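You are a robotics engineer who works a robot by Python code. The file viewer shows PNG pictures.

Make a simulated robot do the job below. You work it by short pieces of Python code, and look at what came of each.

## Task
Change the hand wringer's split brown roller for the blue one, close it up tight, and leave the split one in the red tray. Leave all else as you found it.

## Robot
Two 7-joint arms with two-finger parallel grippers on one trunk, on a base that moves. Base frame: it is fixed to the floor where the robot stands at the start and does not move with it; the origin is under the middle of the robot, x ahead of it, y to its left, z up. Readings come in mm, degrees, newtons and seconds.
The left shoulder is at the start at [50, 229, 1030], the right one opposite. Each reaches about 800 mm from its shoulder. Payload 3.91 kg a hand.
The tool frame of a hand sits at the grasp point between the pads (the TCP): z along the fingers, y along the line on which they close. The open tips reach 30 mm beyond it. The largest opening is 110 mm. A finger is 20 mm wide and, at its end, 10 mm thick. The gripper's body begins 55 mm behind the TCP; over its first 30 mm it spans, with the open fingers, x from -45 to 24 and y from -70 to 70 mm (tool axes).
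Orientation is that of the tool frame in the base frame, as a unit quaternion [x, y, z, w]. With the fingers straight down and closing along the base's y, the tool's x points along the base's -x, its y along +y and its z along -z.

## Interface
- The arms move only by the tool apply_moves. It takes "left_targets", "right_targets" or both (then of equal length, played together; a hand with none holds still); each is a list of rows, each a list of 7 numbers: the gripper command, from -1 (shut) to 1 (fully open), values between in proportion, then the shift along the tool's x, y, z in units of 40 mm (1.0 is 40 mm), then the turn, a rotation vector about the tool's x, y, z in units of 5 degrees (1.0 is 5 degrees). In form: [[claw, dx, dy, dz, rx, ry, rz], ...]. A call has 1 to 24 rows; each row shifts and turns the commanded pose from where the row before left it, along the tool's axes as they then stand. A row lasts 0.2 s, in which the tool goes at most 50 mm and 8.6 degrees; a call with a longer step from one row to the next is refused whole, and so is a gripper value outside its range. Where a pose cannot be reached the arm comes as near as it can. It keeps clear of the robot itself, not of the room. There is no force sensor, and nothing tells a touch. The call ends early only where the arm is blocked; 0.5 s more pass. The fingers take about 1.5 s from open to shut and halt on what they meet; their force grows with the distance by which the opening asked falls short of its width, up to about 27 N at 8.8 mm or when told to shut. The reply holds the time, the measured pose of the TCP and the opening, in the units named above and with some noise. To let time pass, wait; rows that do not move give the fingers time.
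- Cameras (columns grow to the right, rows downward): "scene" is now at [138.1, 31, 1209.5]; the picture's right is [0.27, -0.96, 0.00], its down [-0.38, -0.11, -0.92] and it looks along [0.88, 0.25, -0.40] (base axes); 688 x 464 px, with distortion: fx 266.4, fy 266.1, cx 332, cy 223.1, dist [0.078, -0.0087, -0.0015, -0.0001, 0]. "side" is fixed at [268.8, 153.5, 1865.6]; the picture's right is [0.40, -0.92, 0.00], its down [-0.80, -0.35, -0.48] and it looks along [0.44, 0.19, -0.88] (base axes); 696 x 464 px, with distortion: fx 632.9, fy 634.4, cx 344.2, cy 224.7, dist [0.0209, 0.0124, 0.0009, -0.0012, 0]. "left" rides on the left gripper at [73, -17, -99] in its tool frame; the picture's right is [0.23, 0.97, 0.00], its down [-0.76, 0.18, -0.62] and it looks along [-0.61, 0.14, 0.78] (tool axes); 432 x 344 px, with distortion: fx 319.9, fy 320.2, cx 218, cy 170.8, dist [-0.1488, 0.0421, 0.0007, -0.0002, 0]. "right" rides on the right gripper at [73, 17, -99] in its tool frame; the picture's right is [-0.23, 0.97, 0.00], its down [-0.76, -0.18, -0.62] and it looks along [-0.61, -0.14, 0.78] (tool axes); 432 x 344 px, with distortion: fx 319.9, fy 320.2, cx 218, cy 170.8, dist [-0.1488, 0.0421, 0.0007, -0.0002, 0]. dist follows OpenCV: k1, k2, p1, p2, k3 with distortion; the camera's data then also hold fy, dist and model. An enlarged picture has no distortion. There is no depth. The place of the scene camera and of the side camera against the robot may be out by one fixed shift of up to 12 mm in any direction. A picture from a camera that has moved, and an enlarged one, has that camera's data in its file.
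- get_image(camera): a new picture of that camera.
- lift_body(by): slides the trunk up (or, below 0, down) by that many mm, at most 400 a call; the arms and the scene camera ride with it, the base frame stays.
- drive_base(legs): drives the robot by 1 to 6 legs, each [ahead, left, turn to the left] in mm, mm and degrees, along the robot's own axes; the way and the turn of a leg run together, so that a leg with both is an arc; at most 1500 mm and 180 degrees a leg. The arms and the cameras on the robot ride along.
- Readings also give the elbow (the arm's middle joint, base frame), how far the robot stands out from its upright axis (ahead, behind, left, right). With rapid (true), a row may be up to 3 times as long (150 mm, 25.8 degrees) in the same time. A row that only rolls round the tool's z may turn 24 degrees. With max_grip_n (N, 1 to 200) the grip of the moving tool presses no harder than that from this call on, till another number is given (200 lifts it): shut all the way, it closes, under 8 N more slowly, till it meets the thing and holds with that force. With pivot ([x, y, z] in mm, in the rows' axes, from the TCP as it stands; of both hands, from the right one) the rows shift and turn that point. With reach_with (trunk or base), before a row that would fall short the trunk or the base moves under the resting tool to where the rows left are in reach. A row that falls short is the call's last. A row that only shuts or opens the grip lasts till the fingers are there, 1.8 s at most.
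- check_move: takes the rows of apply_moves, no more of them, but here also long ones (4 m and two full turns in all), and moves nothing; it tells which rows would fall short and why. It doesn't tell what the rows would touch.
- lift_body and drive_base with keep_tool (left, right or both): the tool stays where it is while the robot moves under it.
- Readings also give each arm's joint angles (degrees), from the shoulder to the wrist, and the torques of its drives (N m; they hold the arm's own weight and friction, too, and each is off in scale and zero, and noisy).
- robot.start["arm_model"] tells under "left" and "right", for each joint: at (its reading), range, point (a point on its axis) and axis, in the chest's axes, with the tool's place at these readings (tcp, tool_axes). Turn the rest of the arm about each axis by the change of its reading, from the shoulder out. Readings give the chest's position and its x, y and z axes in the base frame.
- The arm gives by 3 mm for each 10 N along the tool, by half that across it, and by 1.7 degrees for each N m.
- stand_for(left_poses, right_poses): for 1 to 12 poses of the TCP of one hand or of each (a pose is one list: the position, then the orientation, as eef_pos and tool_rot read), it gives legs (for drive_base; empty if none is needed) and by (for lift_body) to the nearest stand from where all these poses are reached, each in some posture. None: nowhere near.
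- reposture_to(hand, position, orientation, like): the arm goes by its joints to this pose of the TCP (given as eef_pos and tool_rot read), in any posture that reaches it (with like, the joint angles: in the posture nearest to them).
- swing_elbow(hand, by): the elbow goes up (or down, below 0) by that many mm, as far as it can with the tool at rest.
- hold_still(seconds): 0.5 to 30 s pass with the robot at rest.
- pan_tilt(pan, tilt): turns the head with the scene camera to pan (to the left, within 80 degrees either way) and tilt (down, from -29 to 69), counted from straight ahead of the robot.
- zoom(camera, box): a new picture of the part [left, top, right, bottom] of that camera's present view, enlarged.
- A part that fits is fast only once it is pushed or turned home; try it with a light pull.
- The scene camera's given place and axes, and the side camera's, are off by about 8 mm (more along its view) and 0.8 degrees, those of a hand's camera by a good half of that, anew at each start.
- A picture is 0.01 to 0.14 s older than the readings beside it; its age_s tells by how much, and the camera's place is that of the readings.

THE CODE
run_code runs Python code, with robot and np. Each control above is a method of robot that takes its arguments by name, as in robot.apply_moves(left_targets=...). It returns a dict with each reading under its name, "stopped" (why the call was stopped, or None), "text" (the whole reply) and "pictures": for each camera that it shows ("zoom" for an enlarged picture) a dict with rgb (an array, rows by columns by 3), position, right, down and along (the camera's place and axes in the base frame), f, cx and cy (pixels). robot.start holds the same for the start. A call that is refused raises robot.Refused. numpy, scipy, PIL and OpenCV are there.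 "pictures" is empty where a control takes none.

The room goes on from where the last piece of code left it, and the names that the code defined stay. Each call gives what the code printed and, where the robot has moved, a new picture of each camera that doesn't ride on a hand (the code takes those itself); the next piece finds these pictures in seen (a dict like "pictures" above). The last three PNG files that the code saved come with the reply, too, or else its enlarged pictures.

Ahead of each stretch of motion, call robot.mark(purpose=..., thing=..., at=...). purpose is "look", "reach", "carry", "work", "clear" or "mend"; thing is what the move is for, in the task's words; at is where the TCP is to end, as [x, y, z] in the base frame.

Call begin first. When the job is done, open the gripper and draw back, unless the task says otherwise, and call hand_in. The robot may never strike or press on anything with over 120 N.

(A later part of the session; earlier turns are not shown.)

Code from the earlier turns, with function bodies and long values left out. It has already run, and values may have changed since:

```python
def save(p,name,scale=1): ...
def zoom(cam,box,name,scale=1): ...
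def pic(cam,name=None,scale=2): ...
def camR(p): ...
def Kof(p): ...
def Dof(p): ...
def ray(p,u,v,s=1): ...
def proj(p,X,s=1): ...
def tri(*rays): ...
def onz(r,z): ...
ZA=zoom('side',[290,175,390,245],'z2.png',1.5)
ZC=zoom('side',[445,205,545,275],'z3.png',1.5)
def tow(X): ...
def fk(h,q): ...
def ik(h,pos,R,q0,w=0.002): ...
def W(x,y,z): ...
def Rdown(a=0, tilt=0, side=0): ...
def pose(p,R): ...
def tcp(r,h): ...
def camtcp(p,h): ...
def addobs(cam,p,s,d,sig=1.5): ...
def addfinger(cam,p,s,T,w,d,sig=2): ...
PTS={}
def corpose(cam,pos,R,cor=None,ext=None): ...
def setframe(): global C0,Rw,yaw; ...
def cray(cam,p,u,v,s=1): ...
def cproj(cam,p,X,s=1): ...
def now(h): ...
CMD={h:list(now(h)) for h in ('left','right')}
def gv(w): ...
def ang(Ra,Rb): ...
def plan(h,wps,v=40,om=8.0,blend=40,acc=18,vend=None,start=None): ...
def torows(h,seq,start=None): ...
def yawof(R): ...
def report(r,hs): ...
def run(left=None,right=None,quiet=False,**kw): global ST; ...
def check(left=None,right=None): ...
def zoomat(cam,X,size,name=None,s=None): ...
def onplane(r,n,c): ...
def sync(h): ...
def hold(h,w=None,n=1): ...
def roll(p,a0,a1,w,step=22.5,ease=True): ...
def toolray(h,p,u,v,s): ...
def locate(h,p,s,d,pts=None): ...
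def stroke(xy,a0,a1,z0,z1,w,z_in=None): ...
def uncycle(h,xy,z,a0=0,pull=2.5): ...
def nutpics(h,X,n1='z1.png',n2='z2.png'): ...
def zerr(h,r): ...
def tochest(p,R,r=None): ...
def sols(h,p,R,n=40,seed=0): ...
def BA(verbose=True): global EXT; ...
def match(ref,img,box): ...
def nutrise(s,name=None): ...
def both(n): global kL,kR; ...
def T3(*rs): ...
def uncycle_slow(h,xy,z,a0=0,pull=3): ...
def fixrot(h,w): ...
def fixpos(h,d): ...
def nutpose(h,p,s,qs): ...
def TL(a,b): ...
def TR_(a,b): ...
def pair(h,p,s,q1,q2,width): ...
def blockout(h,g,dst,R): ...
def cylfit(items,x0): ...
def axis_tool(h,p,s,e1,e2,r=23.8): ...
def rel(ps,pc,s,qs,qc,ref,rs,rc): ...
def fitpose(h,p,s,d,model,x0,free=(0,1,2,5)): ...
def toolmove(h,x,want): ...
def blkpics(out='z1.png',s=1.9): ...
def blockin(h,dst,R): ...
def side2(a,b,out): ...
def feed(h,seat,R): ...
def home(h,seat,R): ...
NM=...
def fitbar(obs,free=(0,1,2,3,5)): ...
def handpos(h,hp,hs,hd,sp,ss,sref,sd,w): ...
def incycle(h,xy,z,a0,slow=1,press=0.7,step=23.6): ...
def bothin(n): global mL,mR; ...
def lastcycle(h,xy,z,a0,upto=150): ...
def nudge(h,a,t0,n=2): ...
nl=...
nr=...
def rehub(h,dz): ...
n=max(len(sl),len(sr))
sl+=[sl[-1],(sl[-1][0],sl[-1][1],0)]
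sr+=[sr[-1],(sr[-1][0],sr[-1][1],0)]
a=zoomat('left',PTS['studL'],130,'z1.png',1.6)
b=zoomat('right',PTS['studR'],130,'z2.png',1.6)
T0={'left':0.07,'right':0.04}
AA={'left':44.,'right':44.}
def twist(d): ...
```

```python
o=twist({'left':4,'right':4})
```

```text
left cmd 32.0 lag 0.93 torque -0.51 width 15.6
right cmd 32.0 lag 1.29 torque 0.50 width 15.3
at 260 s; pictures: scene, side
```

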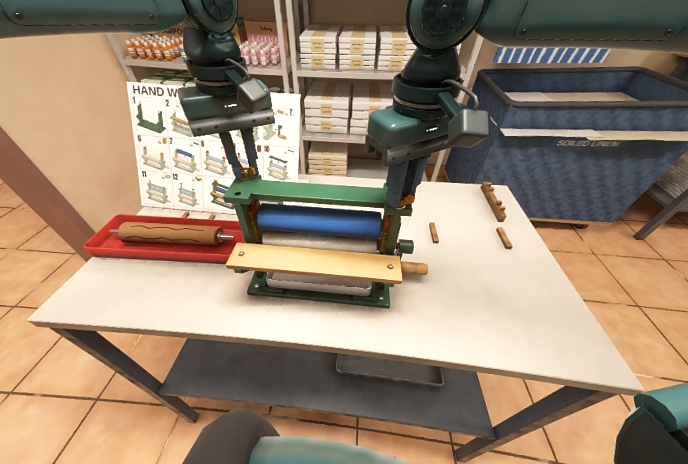

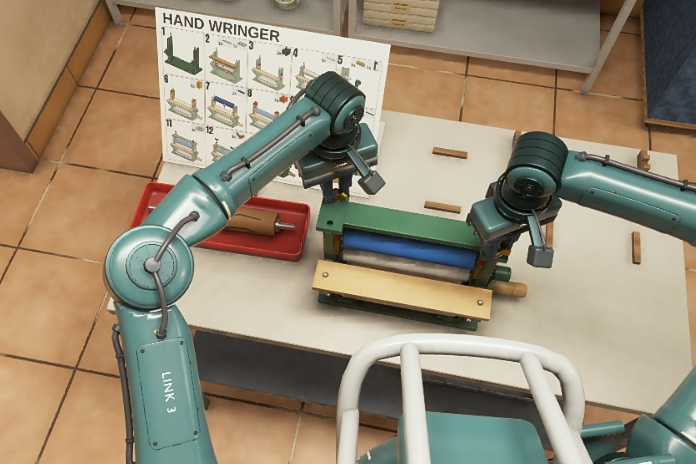

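```python
act={'left','right'}
for i in range(6):
    o=twist({h:5 for h in sorted(act)})
    for h,(tq,lag,w) in o.items():
        if abs(tq)>=0.7 or w>16.6: act.discard(h)
    if not act: break
print(act,AA)
```

```text
left cmd 27.0 lag 1.21 torque -0.57 width 15.7
right cmd 27.0 lag 1.04 torque 0.65 width 15.8
left cmd 22.0 lag 0.97 torque -0.68 width 15.8
right cmd 22.0 lag 1.67 torque 0.77 width 15.9
left cmd 17.0 lag 1.75 torque -0.77 width 16.0
set() {'left': 17.0, 'right': 22.0}
at 262 s; pictures: scene, side
```

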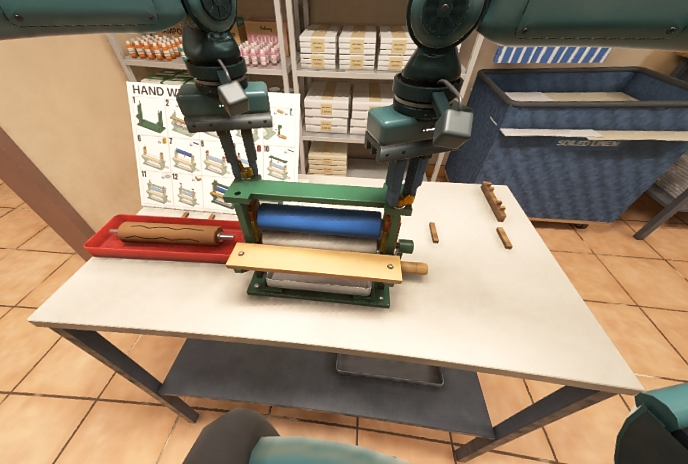

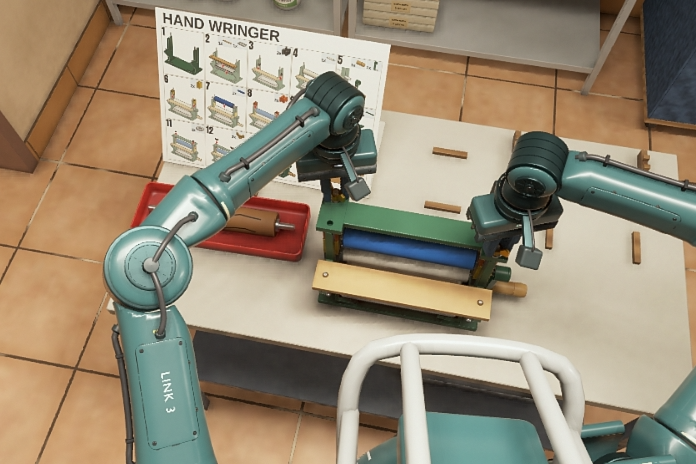

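```python
zoomat('scene',PTS['studL']+[0,0,-10],110,'a.png',1.2)
zoomat('scene',PTS['studR']+[0,0,-10],110,'b.png',1.2)
z=robot.zoom(camera='scene',box=[125,120,305,220])['pictures']['zoom']; z['cam']='scene'; save(z,'c.png',1.6)
```

```text
at 262 s; pictures: a.png, b.png, c.png
```

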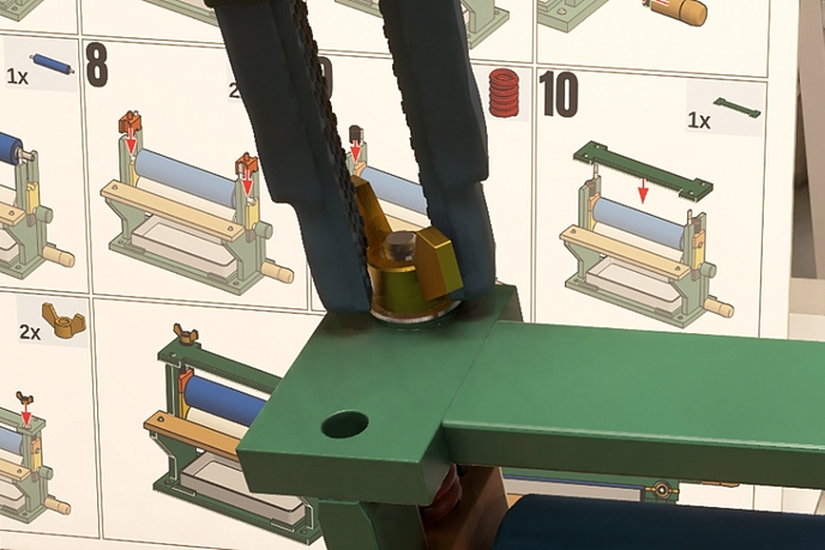

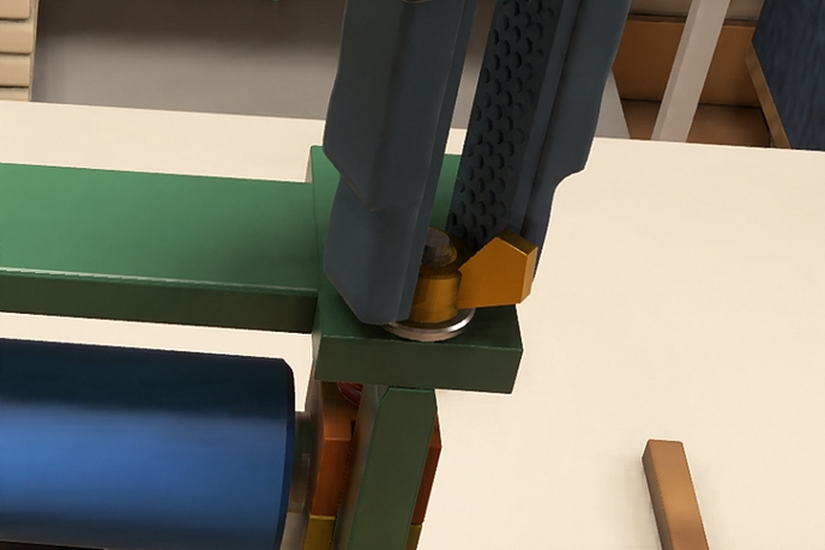

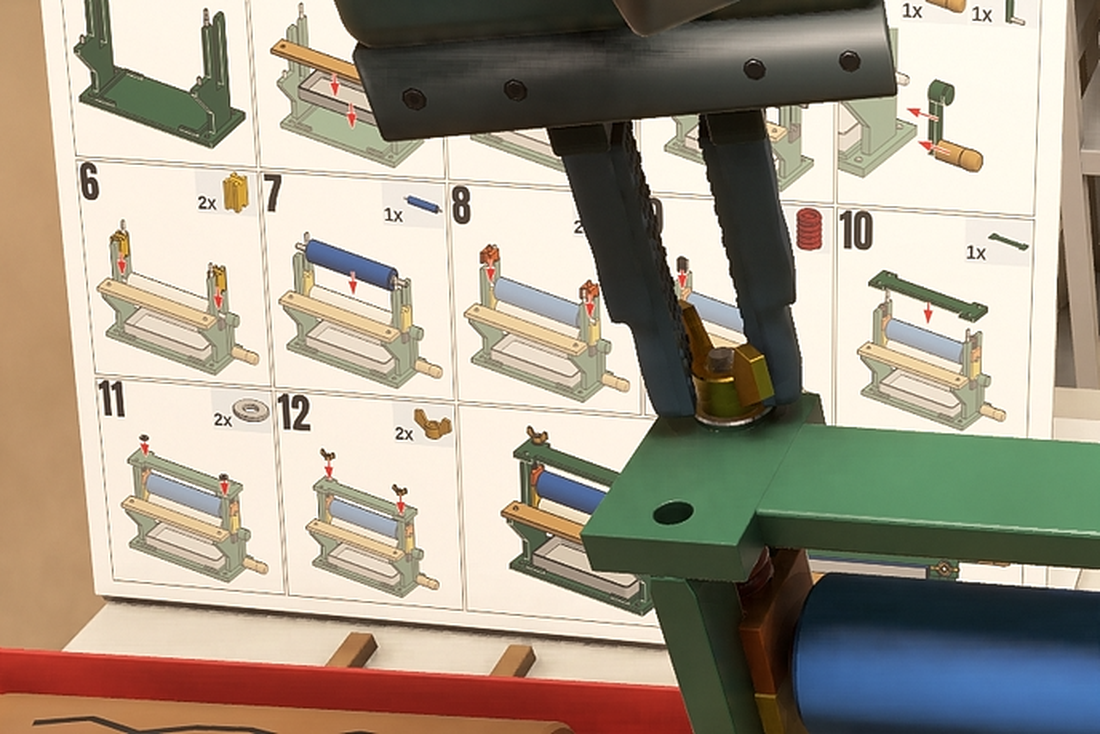

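```python
ends={'left':W(-90,260,1170),'right':W(-90,-260,1170)}
SEQ={}
for h in ('left','right'):
    p=CMD[h][0].copy(); R=Rdown(AA[h]+1.5)
    rel=[(p,R,50)]
    up=plan(h,[(p+[0,0,85],R,90),(ends[h],R,110)],v=42,blend=35,start=(p,R,50))
    SEQ[h]=(rel,up)
    print(h,len(up),[np.round(tow(q[0])).tolist() for q in up])
r=check(left=SEQ['left'][0]+SEQ['left'][1],right=SEQ['right'][0]+SEQ['right'][1])
```

```text
left 9 [[23.0, 125.0, 1073.0], [23.0, 125.0, 1104.0], [17.0, 131.0, 1135.0], [-1.0, 154.0, 1149.0], [-25.0, 182.0, 1154.0], [-49.0, 211.0, 1160.0], [-68.0, 234.0, 1165.0], [-82.0, 250.0, 1168.0], [-90.0, 260.0, 1170.0]]
right 8 [[-23.0, -126.0, 1074.0], [-23.0, -126.0, 1107.0], [-28.0, -136.0, 1138.0], [-42.0, -164.0, 1150.0], [-60.0, -199.0, 1157.0], [-74.0, -228.0, 1163.0], [-84.0, -248.0, 1168.0], [-90.0, -260.0, 1170.0]]
every row is in reach
at 262 s; pictures: scene, side
```

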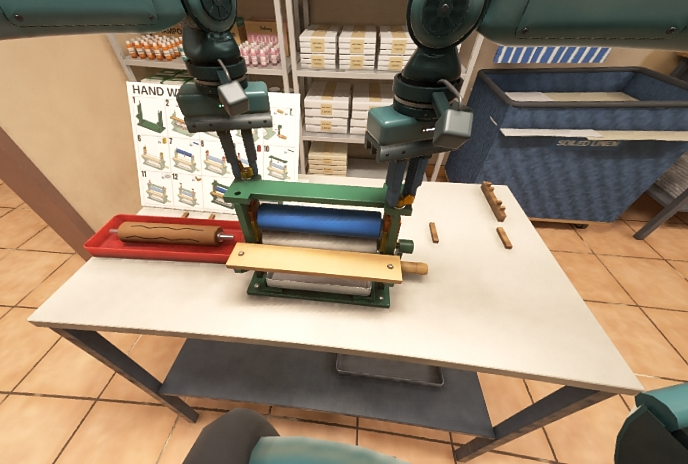

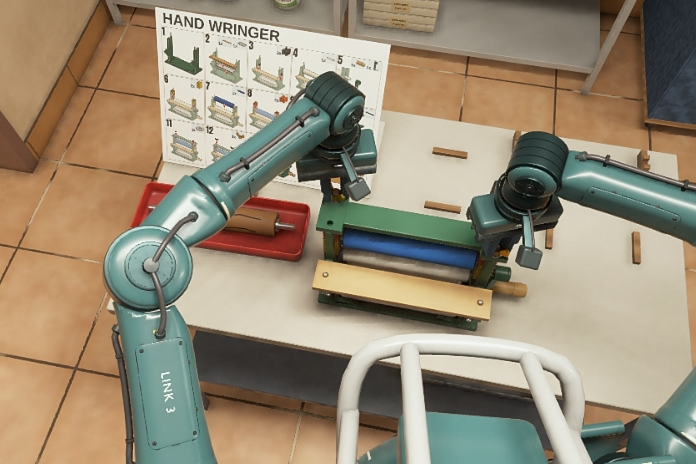

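```python
robot.mark(purpose='clear',thing='wing nuts',at=[float(x) for x in ends['left']])
r=run(left=hold('left',50),right=hold('right',50),quiet=True)
print(r['left_width'],r['right_width'])
assert r['left_width']>42 and r['right_width']>42
S={h:plan(h,[(CMD[h][0]+[0,0,85],None,85),(ends[h],None,110)],v=42,blend=35) for h in ('left','right')}
r=run(**S)
zoomat('scene',W(0,0,950),260,'a.png',1.5)
zoomat('side',W(0,0,950),300,'b.png',1.5)
```

```text
49.7 49.8
left w [ -91.68  257.54 1170.4 ] yaw 17.2 err [-1.68 -2.46  0.4 ] [0.02 0.01 0.23] read err [-2.85 -0.88  0.  ] width 108.4
   q [129.5, 35.7, -106.6, 83.8, 120.5, -101.0, 45.0] tau [12.18, -2.21, 5.59, -3.04, 0.07, -0.09, 0.06] chest z 1130.3 t 265.1
right w [ -89.94 -260.15 1169.36] yaw 22.3 err [ 0.06 -0.15 -0.64] [ 0.2  -0.09  0.26] read err [-0.15 -0.03  0.9 ] width 107.4
   q [138.1, 68.5, -97.1, 117.5, 124.8, -114.0, 51.7] tau [7.67, -7.54, 2.75, -3.23, -0.04, 0.02, 0.07] chest z 1130.3 t 265.1
at 265 s; pictures: scene, side, a.png, b.png
```

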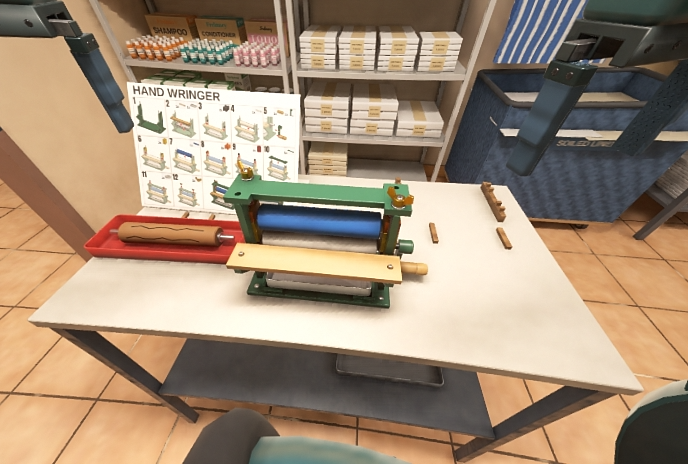

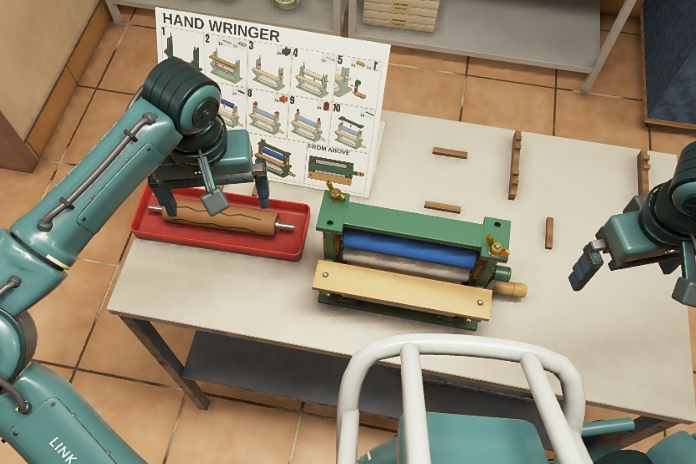

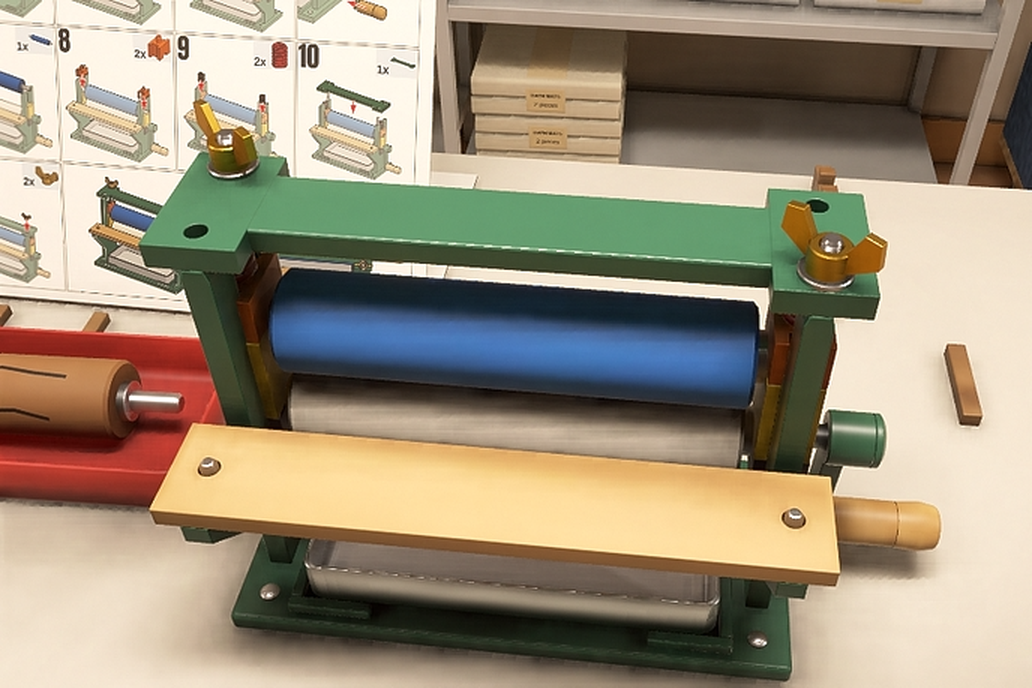

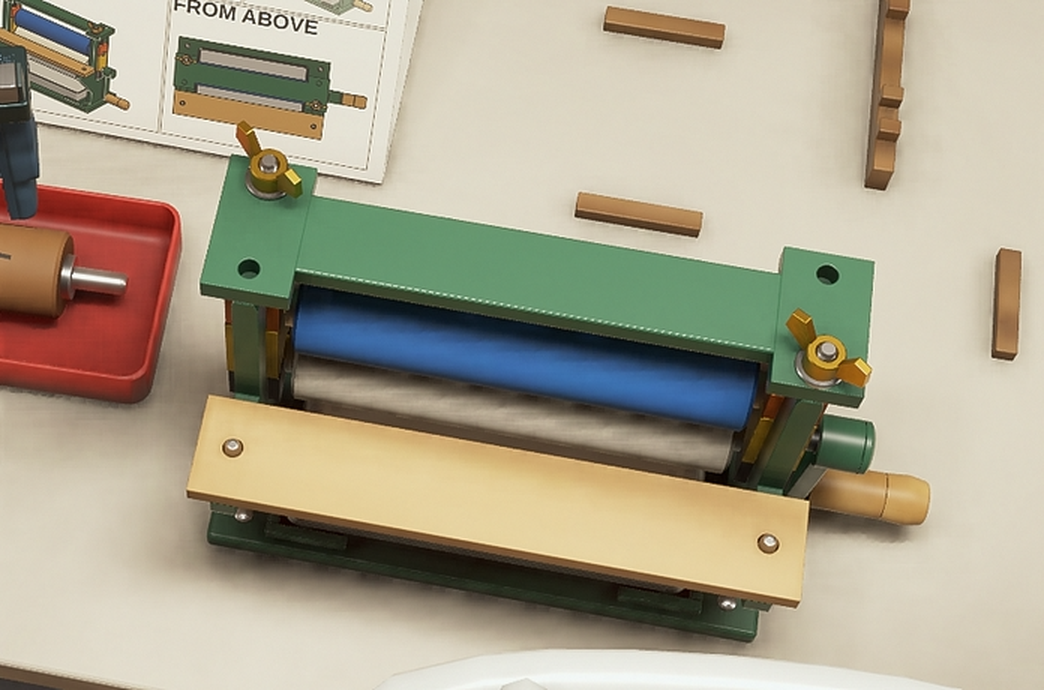

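```python
from PIL import Image
def same(z0):
    # re-take a side zoom covering the same view as z0
    import cv2
    H,Wd=z0['rgb'].shape[:2]
    def ray(u,v): 
        d=np.array(z0['along'])+np.array(z0['right'])*(u-z0['cx'])/z0['f']+np.array(z0['down'])*(v-z0['cy'])/z0['f']; return np.array(z0['position'])+d*900
    p=robot.get_image(camera='side')['pictures']['side']
    a=cproj('side',p,ray(0,0))[0]; b=cproj('side',p,ray(Wd,H))[0]
    return robot.zoom(camera='side',box=[int(round(a[0])),int(round(a[1])),int(round(b[0])),int(round(b[1]))])['pictures']['zoom']
ims=[]
for z0 in (ZA,ZC):
    z1=same(z0); a=Image.fromarray(z0['rgb']); b=Image.fromarray(z1['rgb']).resize(a.size)
    ims.append(np.hstack([np.array(a),np.array(b)]))
w=min(i.shape[1] for i in ims)
Image.fromarray(np.vstack([i[:,:w] for i in ims])).save('a.png')
s0=robot.start['pictures']['side']['rgb']; s1=robot.get_image(camera='side')['pictures']['side']['rgb']
Image.fromarray(np.hstack([s0,s1])).save('b.png')
zl=zoomat('scene',PTS['studL']+[0,0,-25],80); zr=zoomat('scene',PTS['studR']+[0,0,-25],80)
Image.fromarray(np.hstack([zl['rgb'],np.array(Image.fromarray(zr['rgb']).resize(zl['rgb'].shape[1::-1]))])).save('c.png')
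```

```text
at 265 s; pictures: a.png, b.png, c.png
```

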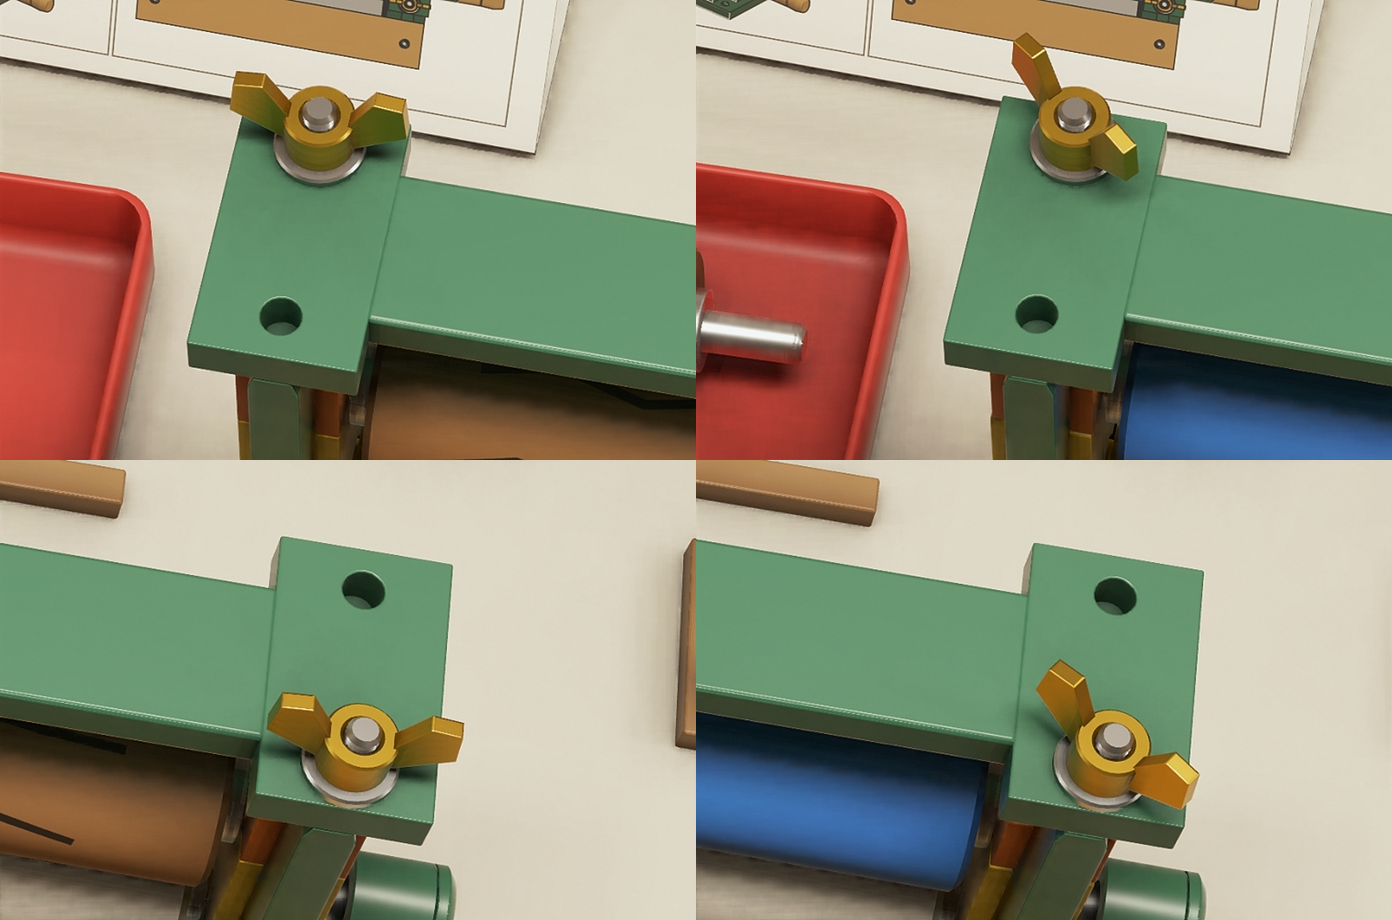

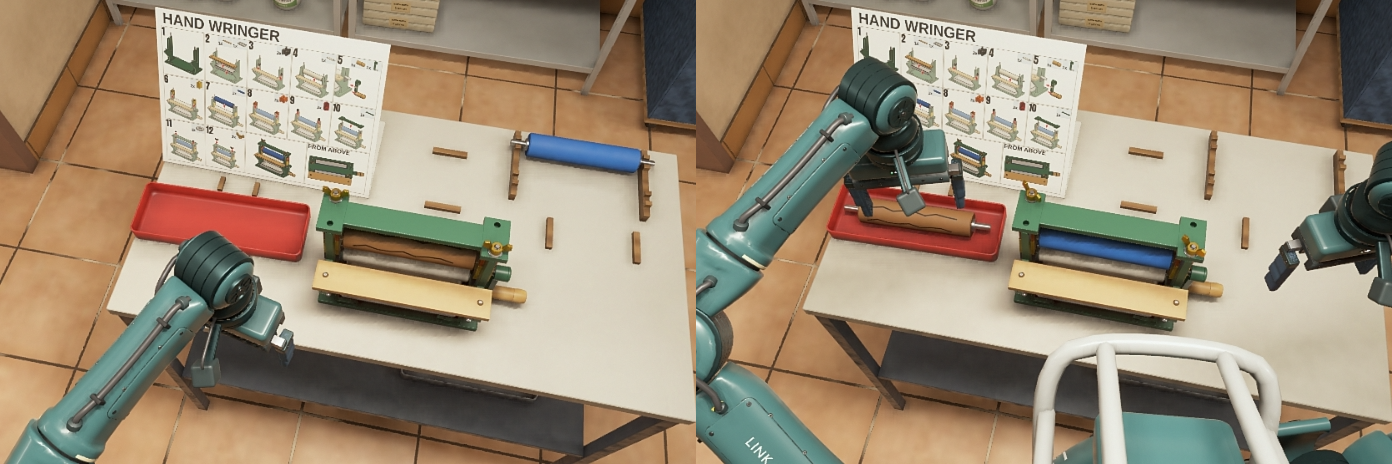

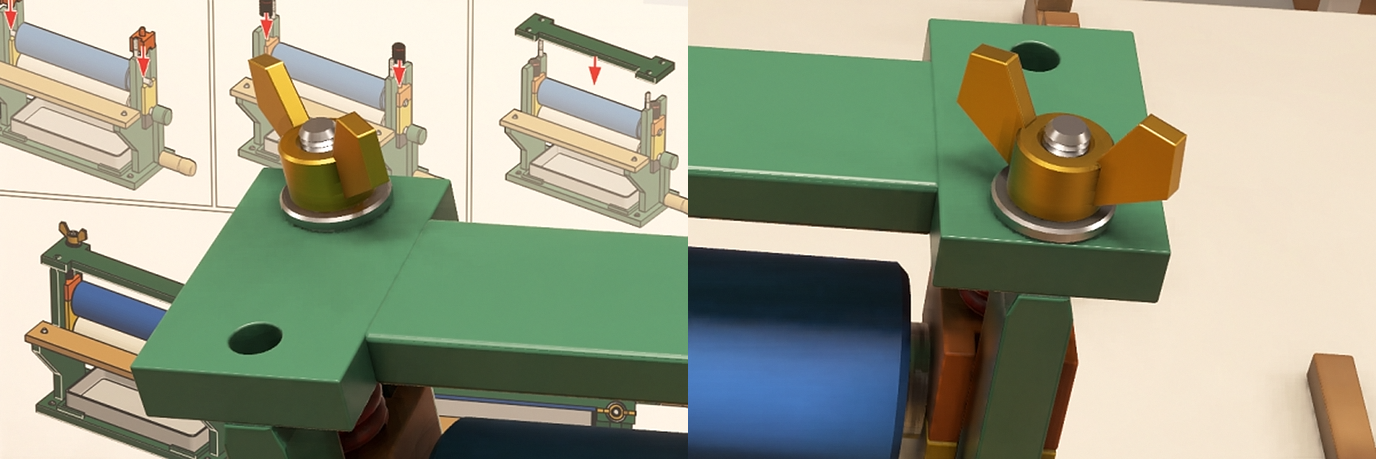

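Request:
hand_in()

```text
Handed in.
```

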